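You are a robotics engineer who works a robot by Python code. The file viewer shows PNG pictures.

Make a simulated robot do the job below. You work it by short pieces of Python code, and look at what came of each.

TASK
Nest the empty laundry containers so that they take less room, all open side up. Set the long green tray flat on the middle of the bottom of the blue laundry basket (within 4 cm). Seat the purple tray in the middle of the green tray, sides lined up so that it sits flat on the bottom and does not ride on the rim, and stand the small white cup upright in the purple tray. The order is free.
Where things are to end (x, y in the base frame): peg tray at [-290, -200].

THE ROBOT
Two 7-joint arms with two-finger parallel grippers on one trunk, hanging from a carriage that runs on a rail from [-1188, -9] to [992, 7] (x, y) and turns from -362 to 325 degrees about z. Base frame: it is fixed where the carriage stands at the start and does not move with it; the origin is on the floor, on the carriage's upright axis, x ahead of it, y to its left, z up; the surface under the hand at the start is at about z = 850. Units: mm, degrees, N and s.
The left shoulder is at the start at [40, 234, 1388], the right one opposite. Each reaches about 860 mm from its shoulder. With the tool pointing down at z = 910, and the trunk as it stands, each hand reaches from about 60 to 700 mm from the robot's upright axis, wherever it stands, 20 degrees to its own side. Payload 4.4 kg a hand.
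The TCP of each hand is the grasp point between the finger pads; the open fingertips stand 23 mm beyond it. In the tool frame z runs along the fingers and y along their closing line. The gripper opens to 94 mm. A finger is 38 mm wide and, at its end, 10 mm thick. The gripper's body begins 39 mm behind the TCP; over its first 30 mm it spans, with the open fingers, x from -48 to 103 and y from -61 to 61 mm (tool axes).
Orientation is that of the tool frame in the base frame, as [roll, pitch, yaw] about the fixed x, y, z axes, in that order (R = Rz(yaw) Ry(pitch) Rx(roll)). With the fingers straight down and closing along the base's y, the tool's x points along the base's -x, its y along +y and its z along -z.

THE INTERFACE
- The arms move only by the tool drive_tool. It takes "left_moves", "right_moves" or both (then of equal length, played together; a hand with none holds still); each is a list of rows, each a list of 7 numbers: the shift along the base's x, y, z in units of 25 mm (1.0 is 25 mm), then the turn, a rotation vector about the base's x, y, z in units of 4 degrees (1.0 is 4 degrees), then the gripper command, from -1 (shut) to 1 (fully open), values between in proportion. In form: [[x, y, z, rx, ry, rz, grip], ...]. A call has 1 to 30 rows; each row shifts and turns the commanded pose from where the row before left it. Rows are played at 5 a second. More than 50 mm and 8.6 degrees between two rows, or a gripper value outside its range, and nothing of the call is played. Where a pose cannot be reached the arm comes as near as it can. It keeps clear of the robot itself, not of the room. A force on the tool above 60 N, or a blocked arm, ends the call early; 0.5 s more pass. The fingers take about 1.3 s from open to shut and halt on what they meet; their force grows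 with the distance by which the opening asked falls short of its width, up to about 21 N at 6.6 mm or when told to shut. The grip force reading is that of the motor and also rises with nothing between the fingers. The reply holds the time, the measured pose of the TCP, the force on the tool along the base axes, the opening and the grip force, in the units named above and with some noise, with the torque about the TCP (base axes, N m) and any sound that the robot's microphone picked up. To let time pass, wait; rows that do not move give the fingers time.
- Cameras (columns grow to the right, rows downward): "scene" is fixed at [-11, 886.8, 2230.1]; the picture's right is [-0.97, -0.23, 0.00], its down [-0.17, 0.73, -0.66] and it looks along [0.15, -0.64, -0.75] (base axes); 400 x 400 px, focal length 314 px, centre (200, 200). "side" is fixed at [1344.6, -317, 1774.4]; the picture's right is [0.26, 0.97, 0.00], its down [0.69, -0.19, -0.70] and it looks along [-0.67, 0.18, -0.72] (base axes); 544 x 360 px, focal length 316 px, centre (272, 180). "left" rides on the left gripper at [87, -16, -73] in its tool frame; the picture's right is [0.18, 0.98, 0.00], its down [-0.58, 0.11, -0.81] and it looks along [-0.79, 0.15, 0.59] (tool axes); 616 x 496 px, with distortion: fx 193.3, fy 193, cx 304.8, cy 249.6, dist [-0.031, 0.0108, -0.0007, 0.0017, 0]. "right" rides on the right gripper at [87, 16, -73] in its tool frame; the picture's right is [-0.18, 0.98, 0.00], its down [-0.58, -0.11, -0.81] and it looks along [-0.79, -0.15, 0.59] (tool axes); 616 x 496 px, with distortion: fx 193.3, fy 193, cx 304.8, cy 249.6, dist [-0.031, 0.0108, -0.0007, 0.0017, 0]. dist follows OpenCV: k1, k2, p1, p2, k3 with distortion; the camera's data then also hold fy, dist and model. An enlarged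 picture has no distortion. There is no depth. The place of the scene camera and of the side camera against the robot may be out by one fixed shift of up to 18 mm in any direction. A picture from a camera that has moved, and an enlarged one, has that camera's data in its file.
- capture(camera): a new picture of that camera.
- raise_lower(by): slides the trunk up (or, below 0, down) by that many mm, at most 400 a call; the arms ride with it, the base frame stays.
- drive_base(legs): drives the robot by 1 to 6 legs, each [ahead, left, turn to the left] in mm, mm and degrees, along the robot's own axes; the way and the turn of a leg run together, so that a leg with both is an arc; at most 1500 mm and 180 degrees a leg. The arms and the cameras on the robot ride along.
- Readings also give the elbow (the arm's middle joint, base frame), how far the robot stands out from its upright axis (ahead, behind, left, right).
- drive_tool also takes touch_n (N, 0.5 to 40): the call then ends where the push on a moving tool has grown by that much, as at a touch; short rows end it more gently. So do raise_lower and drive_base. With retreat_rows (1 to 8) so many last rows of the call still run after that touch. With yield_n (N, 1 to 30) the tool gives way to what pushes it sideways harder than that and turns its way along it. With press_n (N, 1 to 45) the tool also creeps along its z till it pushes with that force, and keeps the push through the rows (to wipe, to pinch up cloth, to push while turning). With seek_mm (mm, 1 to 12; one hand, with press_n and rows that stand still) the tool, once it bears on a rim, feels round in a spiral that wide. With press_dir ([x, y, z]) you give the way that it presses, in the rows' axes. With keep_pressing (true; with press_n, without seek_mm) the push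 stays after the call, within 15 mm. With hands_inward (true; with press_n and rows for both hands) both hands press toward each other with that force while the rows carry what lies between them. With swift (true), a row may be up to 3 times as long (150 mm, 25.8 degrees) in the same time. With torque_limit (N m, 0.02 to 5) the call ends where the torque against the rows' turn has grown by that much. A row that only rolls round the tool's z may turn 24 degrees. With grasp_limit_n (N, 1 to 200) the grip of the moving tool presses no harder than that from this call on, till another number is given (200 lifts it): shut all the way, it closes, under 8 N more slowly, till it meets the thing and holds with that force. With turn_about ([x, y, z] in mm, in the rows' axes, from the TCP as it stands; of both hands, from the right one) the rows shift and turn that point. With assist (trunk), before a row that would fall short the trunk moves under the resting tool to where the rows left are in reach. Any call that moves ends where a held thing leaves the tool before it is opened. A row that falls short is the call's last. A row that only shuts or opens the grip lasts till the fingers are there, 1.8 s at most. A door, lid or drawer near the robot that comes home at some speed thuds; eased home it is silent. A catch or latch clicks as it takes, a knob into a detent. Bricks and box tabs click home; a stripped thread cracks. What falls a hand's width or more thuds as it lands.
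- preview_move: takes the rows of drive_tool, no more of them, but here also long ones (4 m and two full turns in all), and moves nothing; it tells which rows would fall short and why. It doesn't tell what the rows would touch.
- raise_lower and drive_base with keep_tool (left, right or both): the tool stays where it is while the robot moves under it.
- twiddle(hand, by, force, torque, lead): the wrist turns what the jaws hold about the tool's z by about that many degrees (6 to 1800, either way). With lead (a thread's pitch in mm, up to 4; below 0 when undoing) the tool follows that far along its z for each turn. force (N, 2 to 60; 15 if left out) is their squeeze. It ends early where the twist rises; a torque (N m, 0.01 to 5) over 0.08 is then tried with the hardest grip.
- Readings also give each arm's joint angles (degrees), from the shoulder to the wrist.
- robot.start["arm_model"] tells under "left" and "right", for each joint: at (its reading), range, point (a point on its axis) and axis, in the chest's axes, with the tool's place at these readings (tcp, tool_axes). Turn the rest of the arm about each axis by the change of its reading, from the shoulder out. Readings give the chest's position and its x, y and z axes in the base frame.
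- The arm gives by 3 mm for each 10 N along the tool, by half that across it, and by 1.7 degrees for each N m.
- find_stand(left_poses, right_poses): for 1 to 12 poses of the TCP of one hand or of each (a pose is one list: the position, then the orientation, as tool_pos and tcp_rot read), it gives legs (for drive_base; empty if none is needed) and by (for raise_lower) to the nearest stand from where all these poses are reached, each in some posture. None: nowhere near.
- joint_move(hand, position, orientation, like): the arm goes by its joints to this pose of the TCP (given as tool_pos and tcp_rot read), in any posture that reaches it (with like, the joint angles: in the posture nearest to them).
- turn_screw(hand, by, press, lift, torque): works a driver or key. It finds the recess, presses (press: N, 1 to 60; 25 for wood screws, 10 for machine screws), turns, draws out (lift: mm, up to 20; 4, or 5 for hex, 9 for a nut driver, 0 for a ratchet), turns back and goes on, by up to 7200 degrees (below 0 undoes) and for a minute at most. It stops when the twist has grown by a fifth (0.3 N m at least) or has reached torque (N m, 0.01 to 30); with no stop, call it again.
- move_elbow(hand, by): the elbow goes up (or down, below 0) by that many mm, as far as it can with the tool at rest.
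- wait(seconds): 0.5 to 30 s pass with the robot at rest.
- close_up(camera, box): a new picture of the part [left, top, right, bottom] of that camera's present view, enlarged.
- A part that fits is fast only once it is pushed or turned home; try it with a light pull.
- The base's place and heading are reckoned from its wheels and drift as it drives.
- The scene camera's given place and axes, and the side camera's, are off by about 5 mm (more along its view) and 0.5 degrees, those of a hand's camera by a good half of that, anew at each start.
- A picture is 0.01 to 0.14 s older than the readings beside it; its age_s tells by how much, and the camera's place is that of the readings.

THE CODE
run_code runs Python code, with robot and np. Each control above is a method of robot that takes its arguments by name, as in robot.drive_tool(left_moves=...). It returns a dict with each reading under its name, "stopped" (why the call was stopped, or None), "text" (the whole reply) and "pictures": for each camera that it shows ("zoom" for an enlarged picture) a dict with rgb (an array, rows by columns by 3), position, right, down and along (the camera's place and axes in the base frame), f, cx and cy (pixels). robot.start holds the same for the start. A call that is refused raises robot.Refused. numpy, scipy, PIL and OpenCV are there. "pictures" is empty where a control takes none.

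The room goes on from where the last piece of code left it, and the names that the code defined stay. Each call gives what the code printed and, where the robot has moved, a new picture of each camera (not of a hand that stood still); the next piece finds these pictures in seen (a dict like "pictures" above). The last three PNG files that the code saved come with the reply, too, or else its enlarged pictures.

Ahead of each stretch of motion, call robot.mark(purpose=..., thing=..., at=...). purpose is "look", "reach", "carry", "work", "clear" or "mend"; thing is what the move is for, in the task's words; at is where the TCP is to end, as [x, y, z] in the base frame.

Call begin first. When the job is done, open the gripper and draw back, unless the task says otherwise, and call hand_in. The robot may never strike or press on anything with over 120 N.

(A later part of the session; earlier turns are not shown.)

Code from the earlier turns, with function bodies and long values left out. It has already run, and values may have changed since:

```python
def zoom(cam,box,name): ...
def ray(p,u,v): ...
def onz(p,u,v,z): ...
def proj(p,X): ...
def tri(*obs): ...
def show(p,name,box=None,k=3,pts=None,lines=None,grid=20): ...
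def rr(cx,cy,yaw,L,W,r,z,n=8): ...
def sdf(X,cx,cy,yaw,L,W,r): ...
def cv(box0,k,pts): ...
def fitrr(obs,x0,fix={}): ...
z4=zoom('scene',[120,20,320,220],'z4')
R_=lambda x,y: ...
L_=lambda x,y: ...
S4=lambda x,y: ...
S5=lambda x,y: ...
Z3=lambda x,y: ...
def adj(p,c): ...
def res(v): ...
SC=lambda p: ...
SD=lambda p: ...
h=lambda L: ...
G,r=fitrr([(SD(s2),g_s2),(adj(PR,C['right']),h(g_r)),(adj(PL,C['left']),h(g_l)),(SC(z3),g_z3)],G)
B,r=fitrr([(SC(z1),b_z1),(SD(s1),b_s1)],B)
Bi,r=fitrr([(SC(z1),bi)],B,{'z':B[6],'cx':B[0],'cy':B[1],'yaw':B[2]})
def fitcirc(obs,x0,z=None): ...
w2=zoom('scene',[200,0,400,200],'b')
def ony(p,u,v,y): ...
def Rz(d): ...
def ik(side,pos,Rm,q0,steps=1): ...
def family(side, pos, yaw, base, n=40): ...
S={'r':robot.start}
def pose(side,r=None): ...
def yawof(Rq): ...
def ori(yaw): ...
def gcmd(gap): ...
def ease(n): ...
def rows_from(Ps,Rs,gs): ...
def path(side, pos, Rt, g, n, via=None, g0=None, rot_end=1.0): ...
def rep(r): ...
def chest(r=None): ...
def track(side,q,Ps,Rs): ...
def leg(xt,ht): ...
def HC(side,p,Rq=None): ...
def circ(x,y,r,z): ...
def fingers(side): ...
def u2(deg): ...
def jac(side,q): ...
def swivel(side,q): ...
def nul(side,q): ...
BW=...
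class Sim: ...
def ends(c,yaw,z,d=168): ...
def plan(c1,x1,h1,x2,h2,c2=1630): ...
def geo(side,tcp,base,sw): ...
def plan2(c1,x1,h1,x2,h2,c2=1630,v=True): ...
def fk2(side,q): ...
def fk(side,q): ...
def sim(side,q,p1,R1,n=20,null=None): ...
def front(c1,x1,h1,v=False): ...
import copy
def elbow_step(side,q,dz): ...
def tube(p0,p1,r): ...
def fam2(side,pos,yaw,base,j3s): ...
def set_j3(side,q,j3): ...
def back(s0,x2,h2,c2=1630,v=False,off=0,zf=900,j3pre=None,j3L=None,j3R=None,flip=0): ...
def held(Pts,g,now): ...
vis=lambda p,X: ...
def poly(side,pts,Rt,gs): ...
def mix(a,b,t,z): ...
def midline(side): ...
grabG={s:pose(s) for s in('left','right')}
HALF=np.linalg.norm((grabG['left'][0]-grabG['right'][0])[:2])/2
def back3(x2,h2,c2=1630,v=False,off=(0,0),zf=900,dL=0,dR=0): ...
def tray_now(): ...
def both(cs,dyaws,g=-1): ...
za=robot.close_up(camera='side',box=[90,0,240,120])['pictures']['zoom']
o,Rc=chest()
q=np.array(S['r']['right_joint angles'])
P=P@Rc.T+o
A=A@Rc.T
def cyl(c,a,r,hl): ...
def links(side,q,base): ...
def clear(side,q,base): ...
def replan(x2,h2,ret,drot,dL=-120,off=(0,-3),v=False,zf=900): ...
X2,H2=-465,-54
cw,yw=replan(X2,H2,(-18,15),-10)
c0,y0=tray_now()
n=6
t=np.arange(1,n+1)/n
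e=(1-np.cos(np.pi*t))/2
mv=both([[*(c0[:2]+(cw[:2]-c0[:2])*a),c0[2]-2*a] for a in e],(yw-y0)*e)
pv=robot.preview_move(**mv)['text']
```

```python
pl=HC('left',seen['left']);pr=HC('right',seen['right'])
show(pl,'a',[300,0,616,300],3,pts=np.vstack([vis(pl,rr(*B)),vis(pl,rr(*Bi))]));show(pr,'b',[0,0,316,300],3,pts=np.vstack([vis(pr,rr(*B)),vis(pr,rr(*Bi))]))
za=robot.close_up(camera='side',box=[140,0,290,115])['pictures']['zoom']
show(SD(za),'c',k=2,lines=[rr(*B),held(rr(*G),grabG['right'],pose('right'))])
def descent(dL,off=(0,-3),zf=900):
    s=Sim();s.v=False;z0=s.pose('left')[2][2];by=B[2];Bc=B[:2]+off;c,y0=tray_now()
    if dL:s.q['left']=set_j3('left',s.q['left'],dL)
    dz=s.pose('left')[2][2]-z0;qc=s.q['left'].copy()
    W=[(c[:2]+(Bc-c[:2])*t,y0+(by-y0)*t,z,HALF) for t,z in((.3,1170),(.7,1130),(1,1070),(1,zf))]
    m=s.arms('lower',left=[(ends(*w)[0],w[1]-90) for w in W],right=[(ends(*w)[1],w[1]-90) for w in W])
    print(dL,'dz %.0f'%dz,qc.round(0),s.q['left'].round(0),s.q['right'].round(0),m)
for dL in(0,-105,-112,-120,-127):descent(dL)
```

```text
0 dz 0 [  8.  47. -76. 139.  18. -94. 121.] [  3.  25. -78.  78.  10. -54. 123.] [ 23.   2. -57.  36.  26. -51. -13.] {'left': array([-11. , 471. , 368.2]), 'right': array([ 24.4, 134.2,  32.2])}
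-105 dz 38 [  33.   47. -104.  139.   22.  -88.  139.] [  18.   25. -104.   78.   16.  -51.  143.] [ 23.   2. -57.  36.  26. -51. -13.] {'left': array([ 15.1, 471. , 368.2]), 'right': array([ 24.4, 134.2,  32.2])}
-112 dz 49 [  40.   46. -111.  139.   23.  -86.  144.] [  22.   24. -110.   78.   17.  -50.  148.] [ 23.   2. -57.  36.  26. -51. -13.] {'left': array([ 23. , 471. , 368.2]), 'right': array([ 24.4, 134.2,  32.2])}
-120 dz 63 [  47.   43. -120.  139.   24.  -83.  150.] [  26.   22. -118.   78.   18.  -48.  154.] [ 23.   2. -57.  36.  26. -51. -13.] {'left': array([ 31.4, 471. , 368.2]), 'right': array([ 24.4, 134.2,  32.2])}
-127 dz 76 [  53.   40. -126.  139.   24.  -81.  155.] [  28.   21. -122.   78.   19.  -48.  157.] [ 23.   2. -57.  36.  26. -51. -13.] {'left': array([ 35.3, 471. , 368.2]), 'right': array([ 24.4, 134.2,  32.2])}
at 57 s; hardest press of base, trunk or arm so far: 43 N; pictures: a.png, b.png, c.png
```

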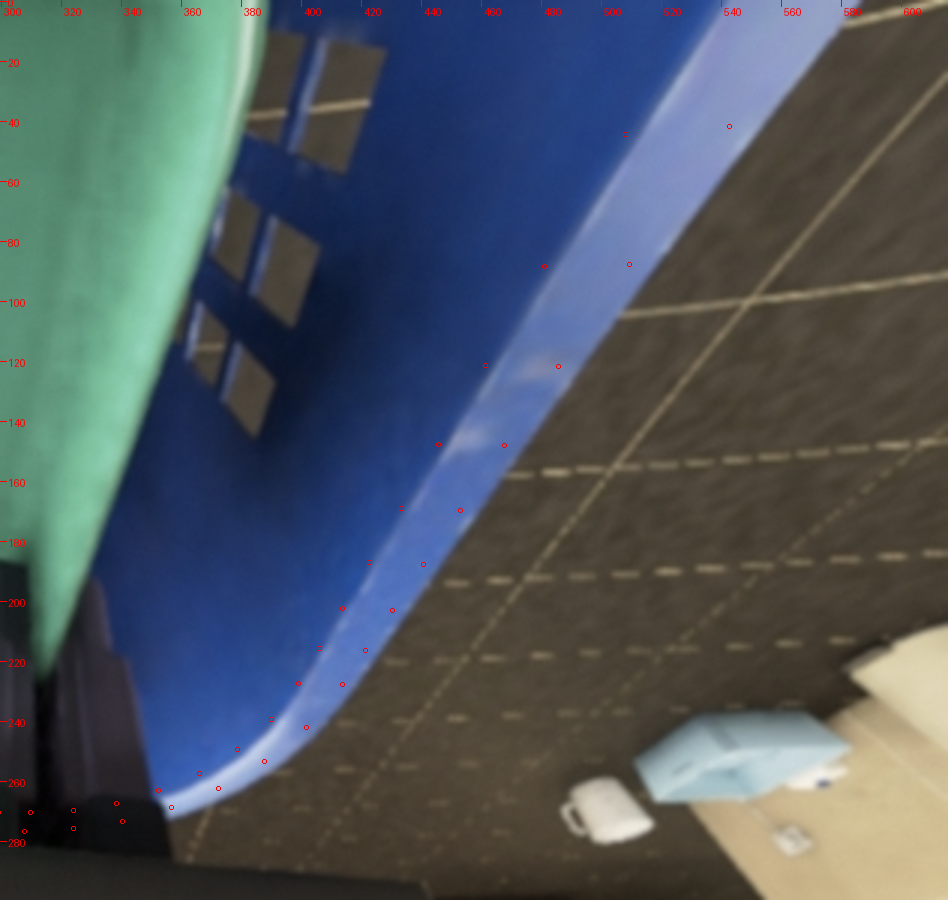

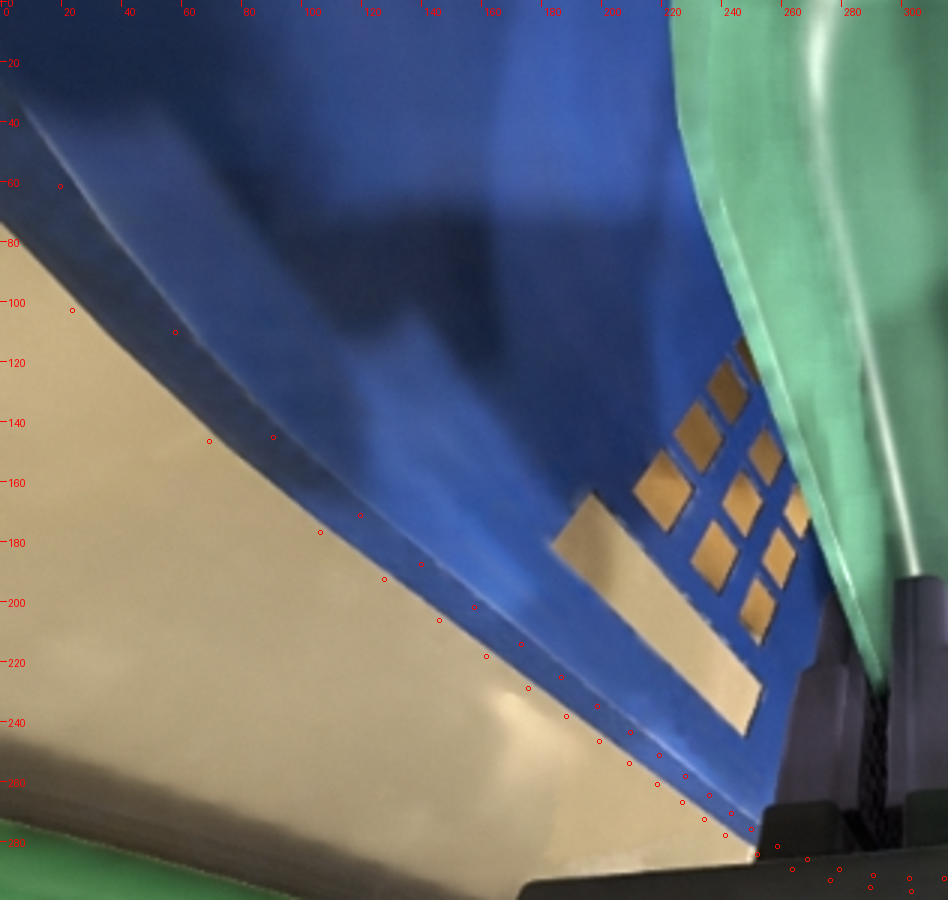

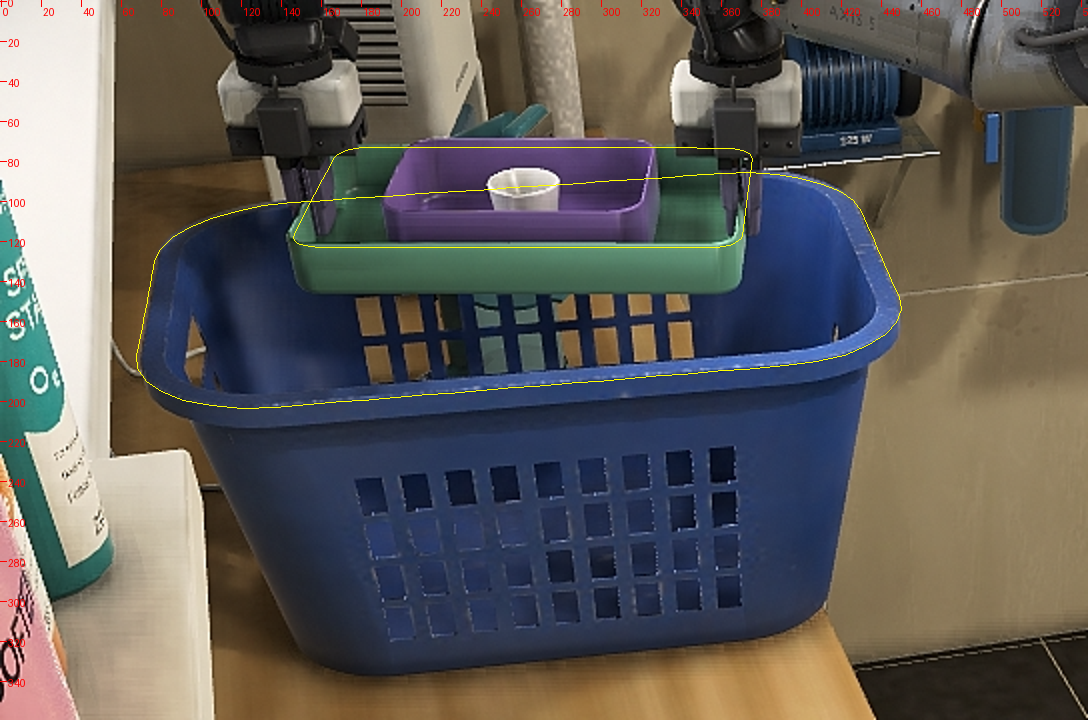

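```python
def notes():return [l for l in S['r']['text'].split('\n') if 'leant' in l or 'sound' in l or 'hardest' in l or 'heard' in l]
def calm():return not S['r']['stopped'] and all(np.linalg.norm(S['r'][k+'_ft_force'])<12 for k in('left','right')) and not any('leant' in l for l in notes())
TC=np.array([-290.3,-202.5])
robot.mark(purpose='carry',thing='long green tray into the blue laundry basket',at=[float(TC[0]),float(TC[1]),900])
r=rep(robot.move_elbow(hand='left',by=63));print(notes())
descent(0)
if calm():
    c0,y0=tray_now();n=12;t=np.arange(1,n+1)/n;ez=.7*(1-np.cos(np.pi*t))/2+.3*t;eh=(1-np.cos(np.pi*np.clip(t/.62,0,1)))/2
    mv=both([[*(c0[:2]+(TC-c0[:2])*a),c0[2]+(985-c0[2])*b] for a,b in zip(eh,ez)],(B[2]-y0)*eh)
    pv=robot.preview_move(**mv)['text'];print(pv)
    if pv.startswith('every'):
        r=rep(robot.drive_tool(**mv));print(notes(),tray_now())
```

```text
stopped None t 58.8 base [-467.5, -4.2, -54.0] chest [-466.3, -3.3, 1628.8] out [413.0, 94.0, 550.0, 426.0]
left [-246.6, -22.4, 1189.6] [-179.9, 0.1, 165.3] yaw -14.7 gap 2.6 gf 20.9 F [-0.1, 1.3, -1.1] T [0.0, 0.01, -0.02] 
    q [46.2, 43.4, -118.9, 139.4, 23.7, -83.4, 149.2] elbow [57.1, 80.0, 1419.6]
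right [-330.4, -349.3, 1189.1] [-179.9, -0.3, 165.3] yaw -14.7 gap 2.7 gf 20.7 F [-0.4, 0.5, -1.7] T [0.03, 0.02, -0.05] 
    q [17.3, 21.6, -49.8, 111.8, 28.0, -105.2, 16.0] elbow [-650.8, -341.1, 1296.6]
['hardest press of base, trunk or arm so far: 43 N']
0 dz 0 [  46.   43. -119.  139.   24.  -83.  149.] [  26.   22. -117.   78.   18.  -48.  153.] [ 23.   1. -57.  35.  26. -50. -13.] {'left': array([ 31.2, 471. , 368.3]), 'right': array([ 25.1, 134.2,  32.1])}
every row is in reach
stopped None t 61.7 base [-467.5, -4.2, -54.0] chest [-466.2, -3.4, 1629.0] out [448.0, 94.0, 483.0, 373.0]
left [-277.9, -35.1, 985.0] [-179.8, 0.1, 175.5] yaw -4.5 gap 2.6 gf 21.2 F [0.4, -0.8, -2.3] T [-0.01, 0.02, 0.07] 
    q [26.0, 31.6, -110.6, 99.4, 15.8, -62.4, 150.2] elbow [-34.1, 89.7, 1323.3]
right [-304.0, -372.2, 985.2] [-179.9, 0.1, 175.5] yaw -4.5 gap 2.7 gf 21.0 F [0.5, 1.6, -0.1] T [-0.01, -0.02, 0.01] 
    q [19.1, 12.4, -56.8, 68.1, 24.0, -70.4, -3.6] elbow [-595.9, -317.0, 1284.1]
['hardest press of base, trunk or arm so far: 43 N'] (array([-290.9, -203.7,  985.1]), np.float64(85.57270134483558))
at 62 s; hardest press of base, trunk or arm so far: 43 N; pictures: scene, right, left, side
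```

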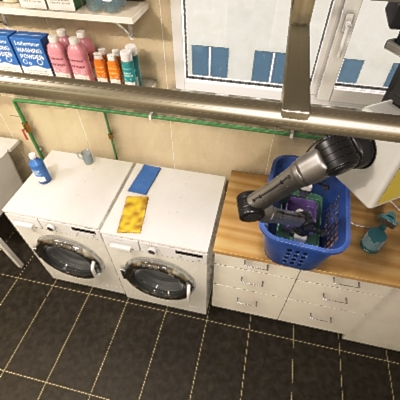

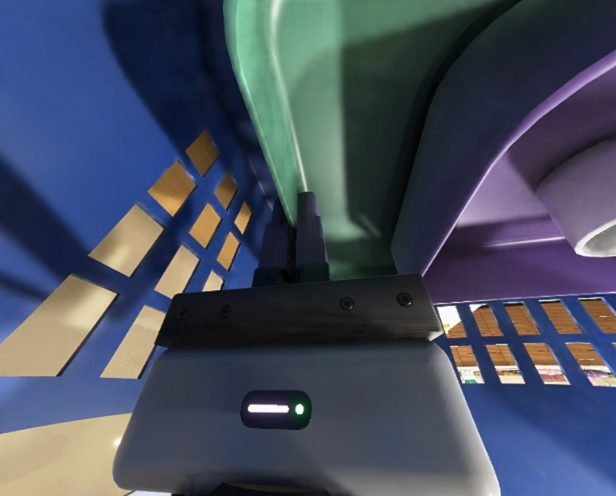

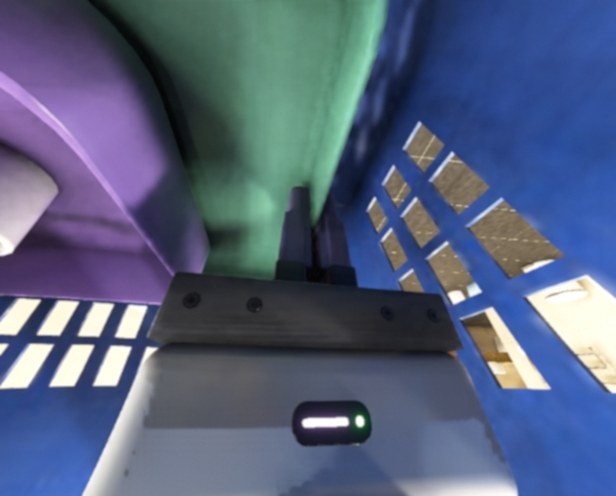

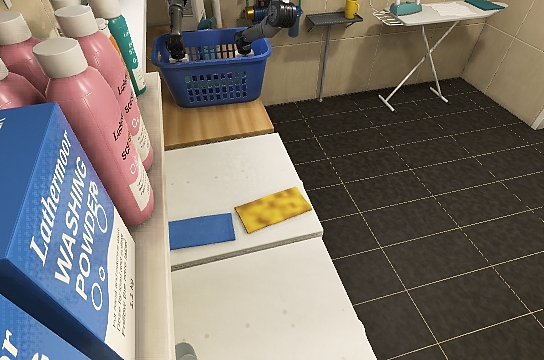

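```python
s=Sim();a,b=ends([*TC],B[2],897,HALF);m=s.arms('down',left=[(a,B[2]-90)],right=[(b,B[2]-90)])
c0,y0=tray_now();e=ease(5)[1:]
mv=both([[*(c0[:2]+(TC+[0,.5]-c0[:2])*a),c0[2]+(918-c0[2])*a] for a in e],(B[2]-y0)*e)
pv=robot.preview_move(**{k:v+[[0,0,-1,0,0,0,-1]] for k,v in mv.items()})['text'];print(pv)
if pv.startswith('every') and min(v.min() for v in m.values())>15:
    r=rep(robot.drive_tool(**mv));print(notes())
    if calm():
        dn=[[0,0,-.16,0,0,0,-1]]*3+[[0,0,-.1,0,0,0,-1]]*6
        r=rep(robot.drive_tool(left_moves=dn,right_moves=dn,touch_n=3));print(notes(),tray_now())
```

```text
down base [-466.2  -54.  1629. ] arm-arm 230
    left [-278.  -34.  897.] q [  22.   24. -111.   77.   17.  -49.  148.] elb [ -82.   79. 1295.] clear b/w/s [ 22. 473. 417.]
    right [-303. -371.  897.] q [ 23.   1. -57.  34.  26. -50. -13.] elb [-518. -290. 1292.] clear b/w/s [ 24. 137.  70.]
every row is in reach
stopped None t 63.5 base [-467.5, -4.2, -54.0] chest [-466.2, -3.3, 1629.3] out [449.0, 94.0, 453.0, 323.0]
left [-278.2, -33.8, 916.6] [-179.9, -0.1, 175.7] yaw -4.3 gap 2.6 gf 20.6 F [-0.3, 0.9, -2.0] T [-0.03, 0.23, 0.06] 
    q [22.6, 25.9, -110.9, 82.9, 15.6, -52.2, 149.4] elbow [-67.2, 78.7, 1303.3]
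right [-300.9, -369.0, 918.4] [-179.9, 0.2, 175.9] yaw -4.1 gap 2.7 gf 21.1 F [-0.3, -0.9, -0.8] T [0.0, -0.21, 0.01] 
    q [21.0, 4.6, -57.2, 45.8, 24.0, -56.1, -8.9] elbow [-548.6, -296.4, 1287.5]
['hardest press of base, trunk or arm so far: 43 N']
stopped stopped in row 7 (left hand): the force on the tool changed by as much as was asked; the commanded pose now lies on the row's line, as far along as the tool got t 65.4 base [-467.5, -4.2, -54.0] chest [-466.2, -3.4, 1629.3] out [450.0, 94.0, 443.0, 305.0]
left [-276.9, -33.8, 898.9] [-179.7, 0.1, 175.7] yaw -4.3 gap 2.6 gf 21.0 F [0.3, 1.0, 0.3] T [-0.05, 0.19, 0.04] 
    q [21.3, 24.3, -110.3, 78.0, 15.5, -49.5, 148.6] elbow [-79.9, 80.2, 1292.7]
right [-300.9, -369.3, 903.4] [-179.8, 0.3, 175.9] yaw -4.1 gap 2.7 gf 21.2 F [0.5, -1.5, -0.8] T [0.01, -0.26, -0.01] 
    q [22.3, 1.4, -56.9, 37.0, 24.7, -50.9, -11.4] elbow [-524.1, -290.0, 1290.6]
['hardest press of base, trunk or arm so far: 43 N'] (array([-288.9, -201.6,  901.1]), np.float64(85.90831503751096))
at 65 s; hardest press of base, trunk or arm so far: 43 N; pictures: scene, right, left, side
```

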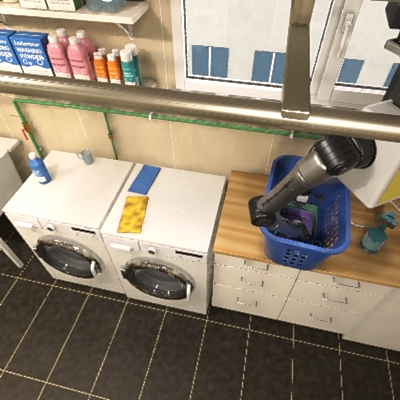

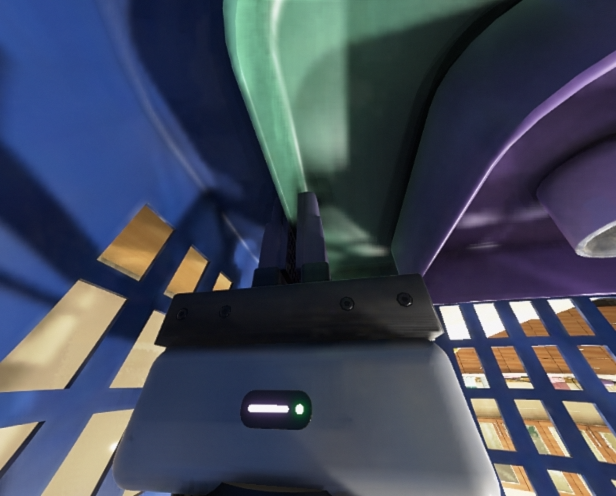

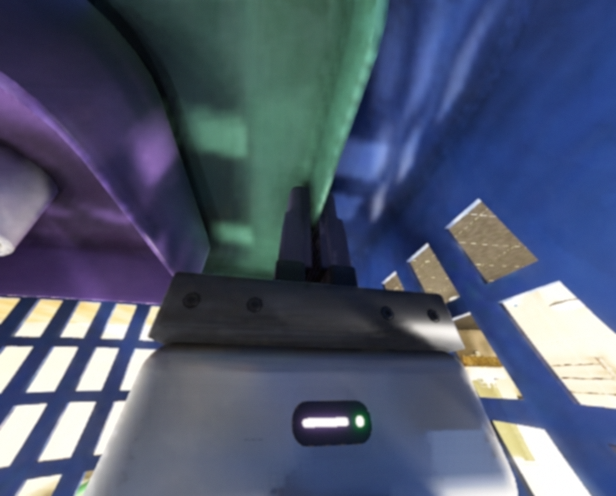

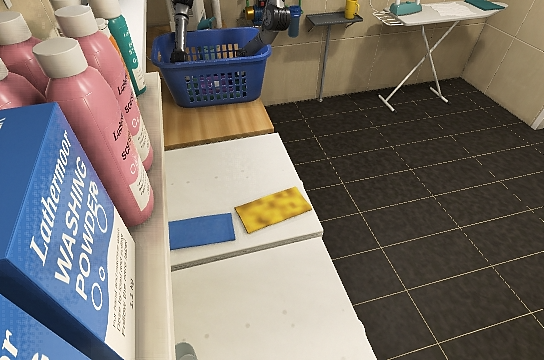

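```python
r=rep(robot.drive_tool(right_moves=[[0,0,-.09,0,0,0,-1]]*2,touch_n=3))
if r['right_tool_pos'][2]<902:
    l0,r0=pose('left')[0],pose('right')[0];tl=[-266,-45,1185];tr=[-312,-342,1185];g=gcmd(26)
    robot.mark(purpose='clear',thing='long green tray',at=tr)
    r=rep(robot.drive_tool(left_moves=[[0,0,0,0,0,0,g]],right_moves=[[0,0,0,0,0,0,g]]))
    l0,r0=pose('left')[0],pose('right')[0]
    rL=path('left',tl,pose('left')[1],g,13,via=[[*l0[:2],1050],[*l0[:2],1100]]);rR=path('right',tr,pose('right')[1],g,13,via=[[*r0[:2],1050],[*r0[:2],1100]])
    PL_=l0+np.cumsum(np.array(rL)[:,:3]*25,0);PR_=r0+np.cumsum(np.array(rR)[:,:3]*25,0)
    s=Sim();m=s.arms('up',left=[(p,-4.3) for p in PL_],right=[(p,-4.1) for p in PR_])
    pv=robot.preview_move(left_moves=rL,right_moves=rR)['text'];print(pv)
    if pv.startswith('every') and min(v.min() for v in m.values())>15:
        r=rep(robot.drive_tool(left_moves=rL,right_moves=rR));print(notes())
```

```text
stopped stopped in row 2 (right hand): the force on the tool changed by as much as was asked; the commanded pose now lies on the row's line, as far along as the tool got t 66.5 base [-467.5, -4.2, -54.0] chest [-466.2, -3.4, 1629.3] out [450.0, 94.0, 443.0, 305.0]
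left [-276.8, -33.9, 898.9] [-180.0, 0.2, 175.9] yaw -4.1 gap 2.6 gf 20.8 F [-0.1, 0.6, -0.4] T [0.07, 0.16, 0.07] 
    q [21.3, 24.2, -110.3, 78.0, 15.7, -49.6, 148.4] elbow [-79.9, 80.2, 1292.7]
right [-302.2, -368.8, 900.1] [-179.9, 0.3, 175.9] yaw -4.1 gap 2.7 gf 20.6 F [0.7, -0.3, -0.1] T [0.09, -0.28, 0.05] 
    q [22.5, 1.0, -56.8, 36.0, 24.9, -50.5, -11.8] elbow [-522.2, -292.7, 1291.6]
stopped None t 67.2 base [-467.5, -4.2, -54.0] chest [-466.2, -3.4, 1629.3] out [451.0, 94.0, 443.0, 305.0]
left [-276.9, -33.9, 898.9] [-179.9, 0.2, 175.9] yaw -4.1 gap 25.4 gf 0.0 F [-0.2, -0.8, 0.9] T [-0.03, -0.02, -0.02] 
    q [21.2, 24.2, -110.2, 78.0, 15.7, -49.6, 148.4] elbow [-79.9, 80.2, 1292.7]
right [-302.1, -368.6, 900.0] [-179.7, -0.3, 175.7] yaw -4.3 gap 25.7 gf 0.1 F [-1.5, -0.5, 1.2] T [0.02, 0.02, 0.01] 
    q [22.7, 0.7, -56.9, 35.5, 24.8, -50.7, -11.7] elbow [-522.0, -289.4, 1289.2]
up base [-466.2  -54.  1629.3] arm-arm 193
    left [-266.  -45. 1185.] q [  37.   41. -106.  137.   25.  -89.  153.] elb [  28.   94. 1380.] clear b/w/s [ 22. 463. 353.]
    right [-312. -342. 1185.] q [  20.   20.  -53.  109.   29. -104.    7.] elb [-635. -346. 1297.] clear b/w/s [ 24. 133.  31.]
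every row is in reach
stopped None t 70.3 base [-467.5, -4.2, -54.0] chest [-465.6, -3.3, 1629.8] out [419.0, 94.0, 531.0, 410.0]
left [-265.5, -43.6, 1186.2] [-180.0, 0.2, 175.9] yaw -4.1 gap 25.4 gf 0.0 F [0.1, -0.1, 0.2] T [-0.03, 0.02, 0.01] 
    q [35.2, 41.0, -105.4, 137.1, 24.2, -89.9, 152.6] elbow [27.8, 95.0, 1376.9]
right [-310.7, -342.6, 1184.5] [-179.6, -0.2, 175.8] yaw -4.2 gap 25.7 gf 0.1 F [1.4, -0.1, -0.2] T [0.02, 0.0, 0.03] 
    q [19.1, 19.3, -52.2, 108.8, 27.3, -104.3, 6.9] elbow [-636.6, -341.2, 1295.7]
['hardest press of base, trunk or arm so far: 43 N']
at 70 s; hardest press of base, trunk or arm so far: 43 N; pictures: scene, right, left, side
```

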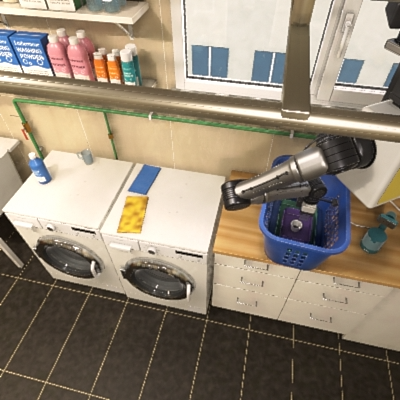

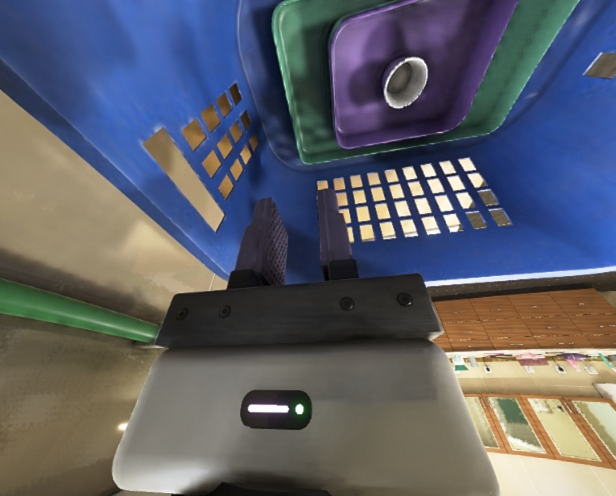

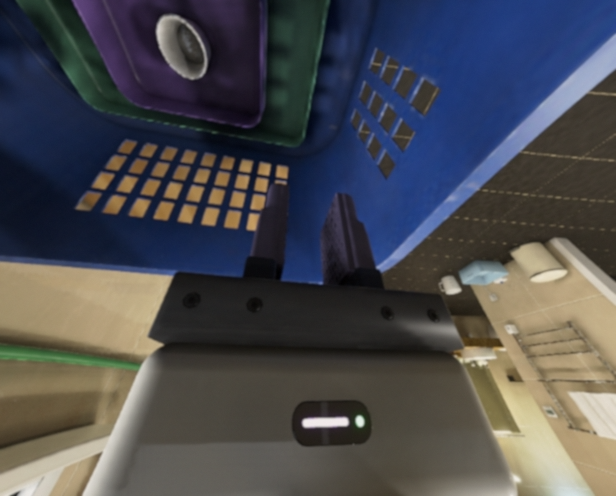

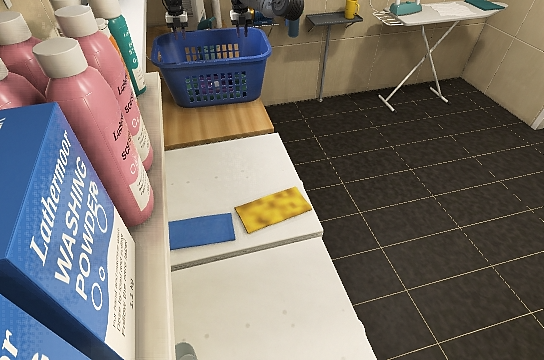

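```python
pl=HC('left',seen['left']);pr=HC('right',seen['right']);by=B[2];T=(-290,-200)
O=[rr(*T,by,337.5,199.3,22.9,903),rr(*T,by,198.3,148,23.6,917),circ(*T,28,911.5),rr(*T,by,474,279,90,864)]
show(pr,'a',[220,0,616,190],3,pts=np.vstack([vis(pr,o) for o in O]),grid=0)
show(pl,'b',[0,0,400,190],3,pts=np.vstack([vis(pl,o) for o in O]),grid=0)
zb=robot.close_up(camera='scene',box=[250,150,370,280])['pictures']['zoom']
show(SC(zb),'c',k=2.5,lines=[rr(*B)]+O[:3],grid=0)
```

```text
at 70 s; hardest press of base, trunk or arm so far: 43 N; pictures: a.png, b.png, c.png
```

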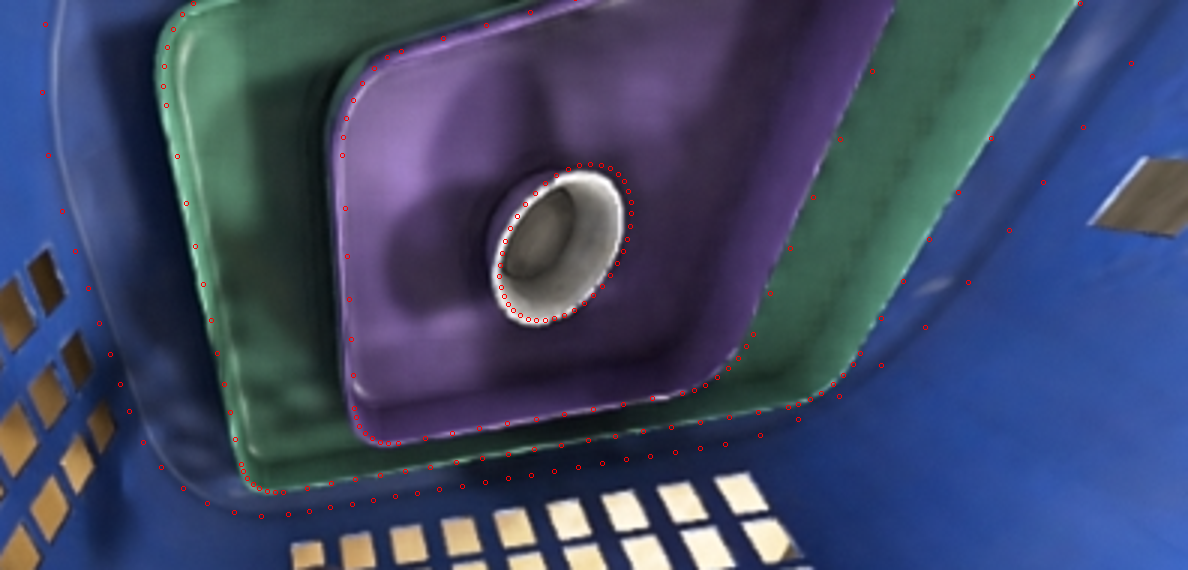

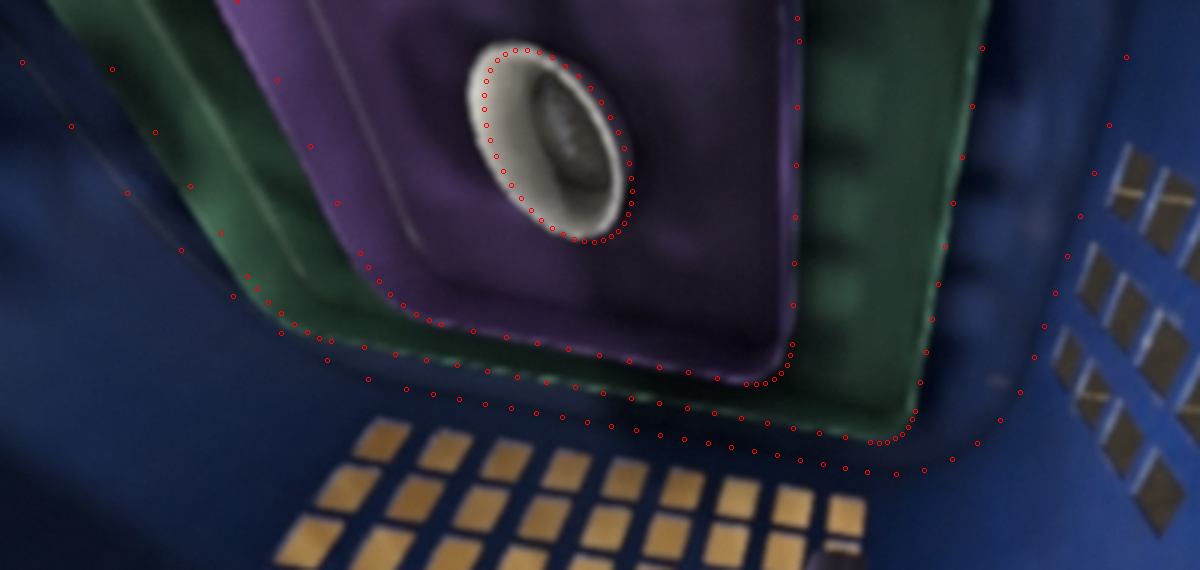

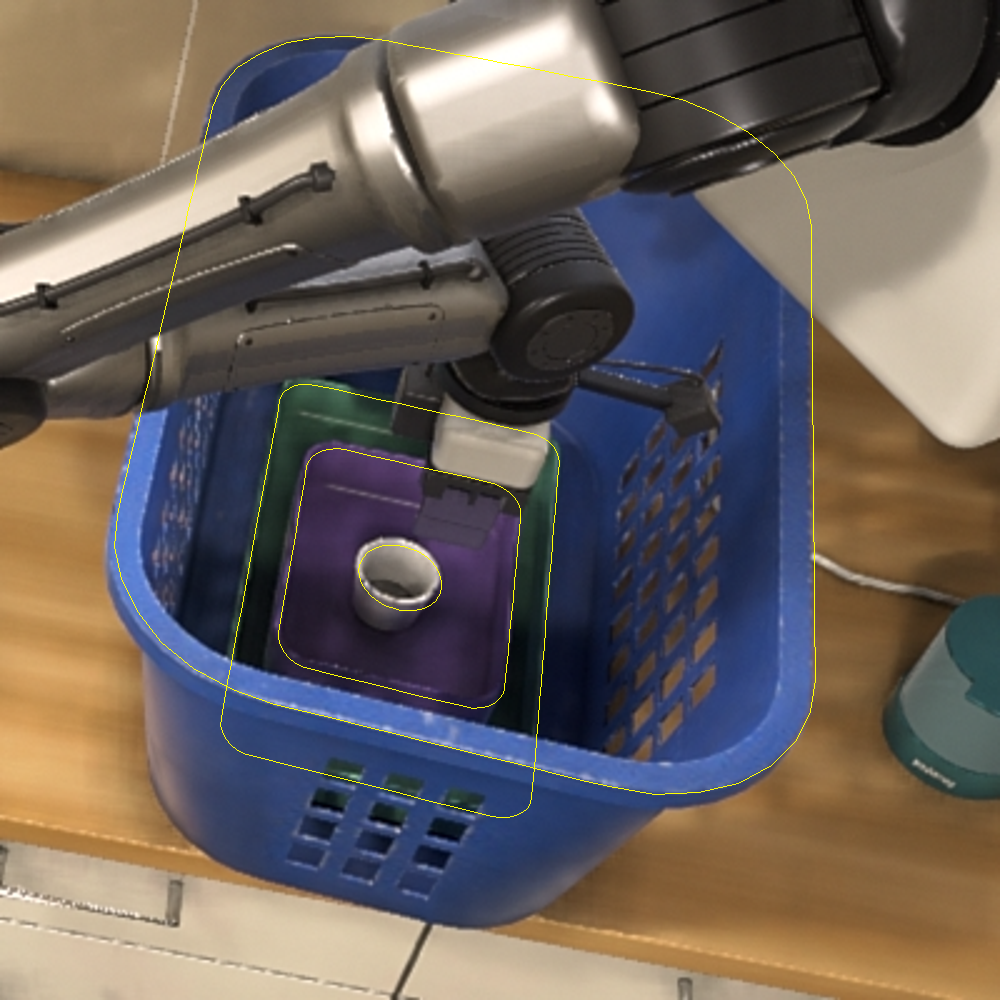

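Request:
hand_in()

```text
Handed in.
```

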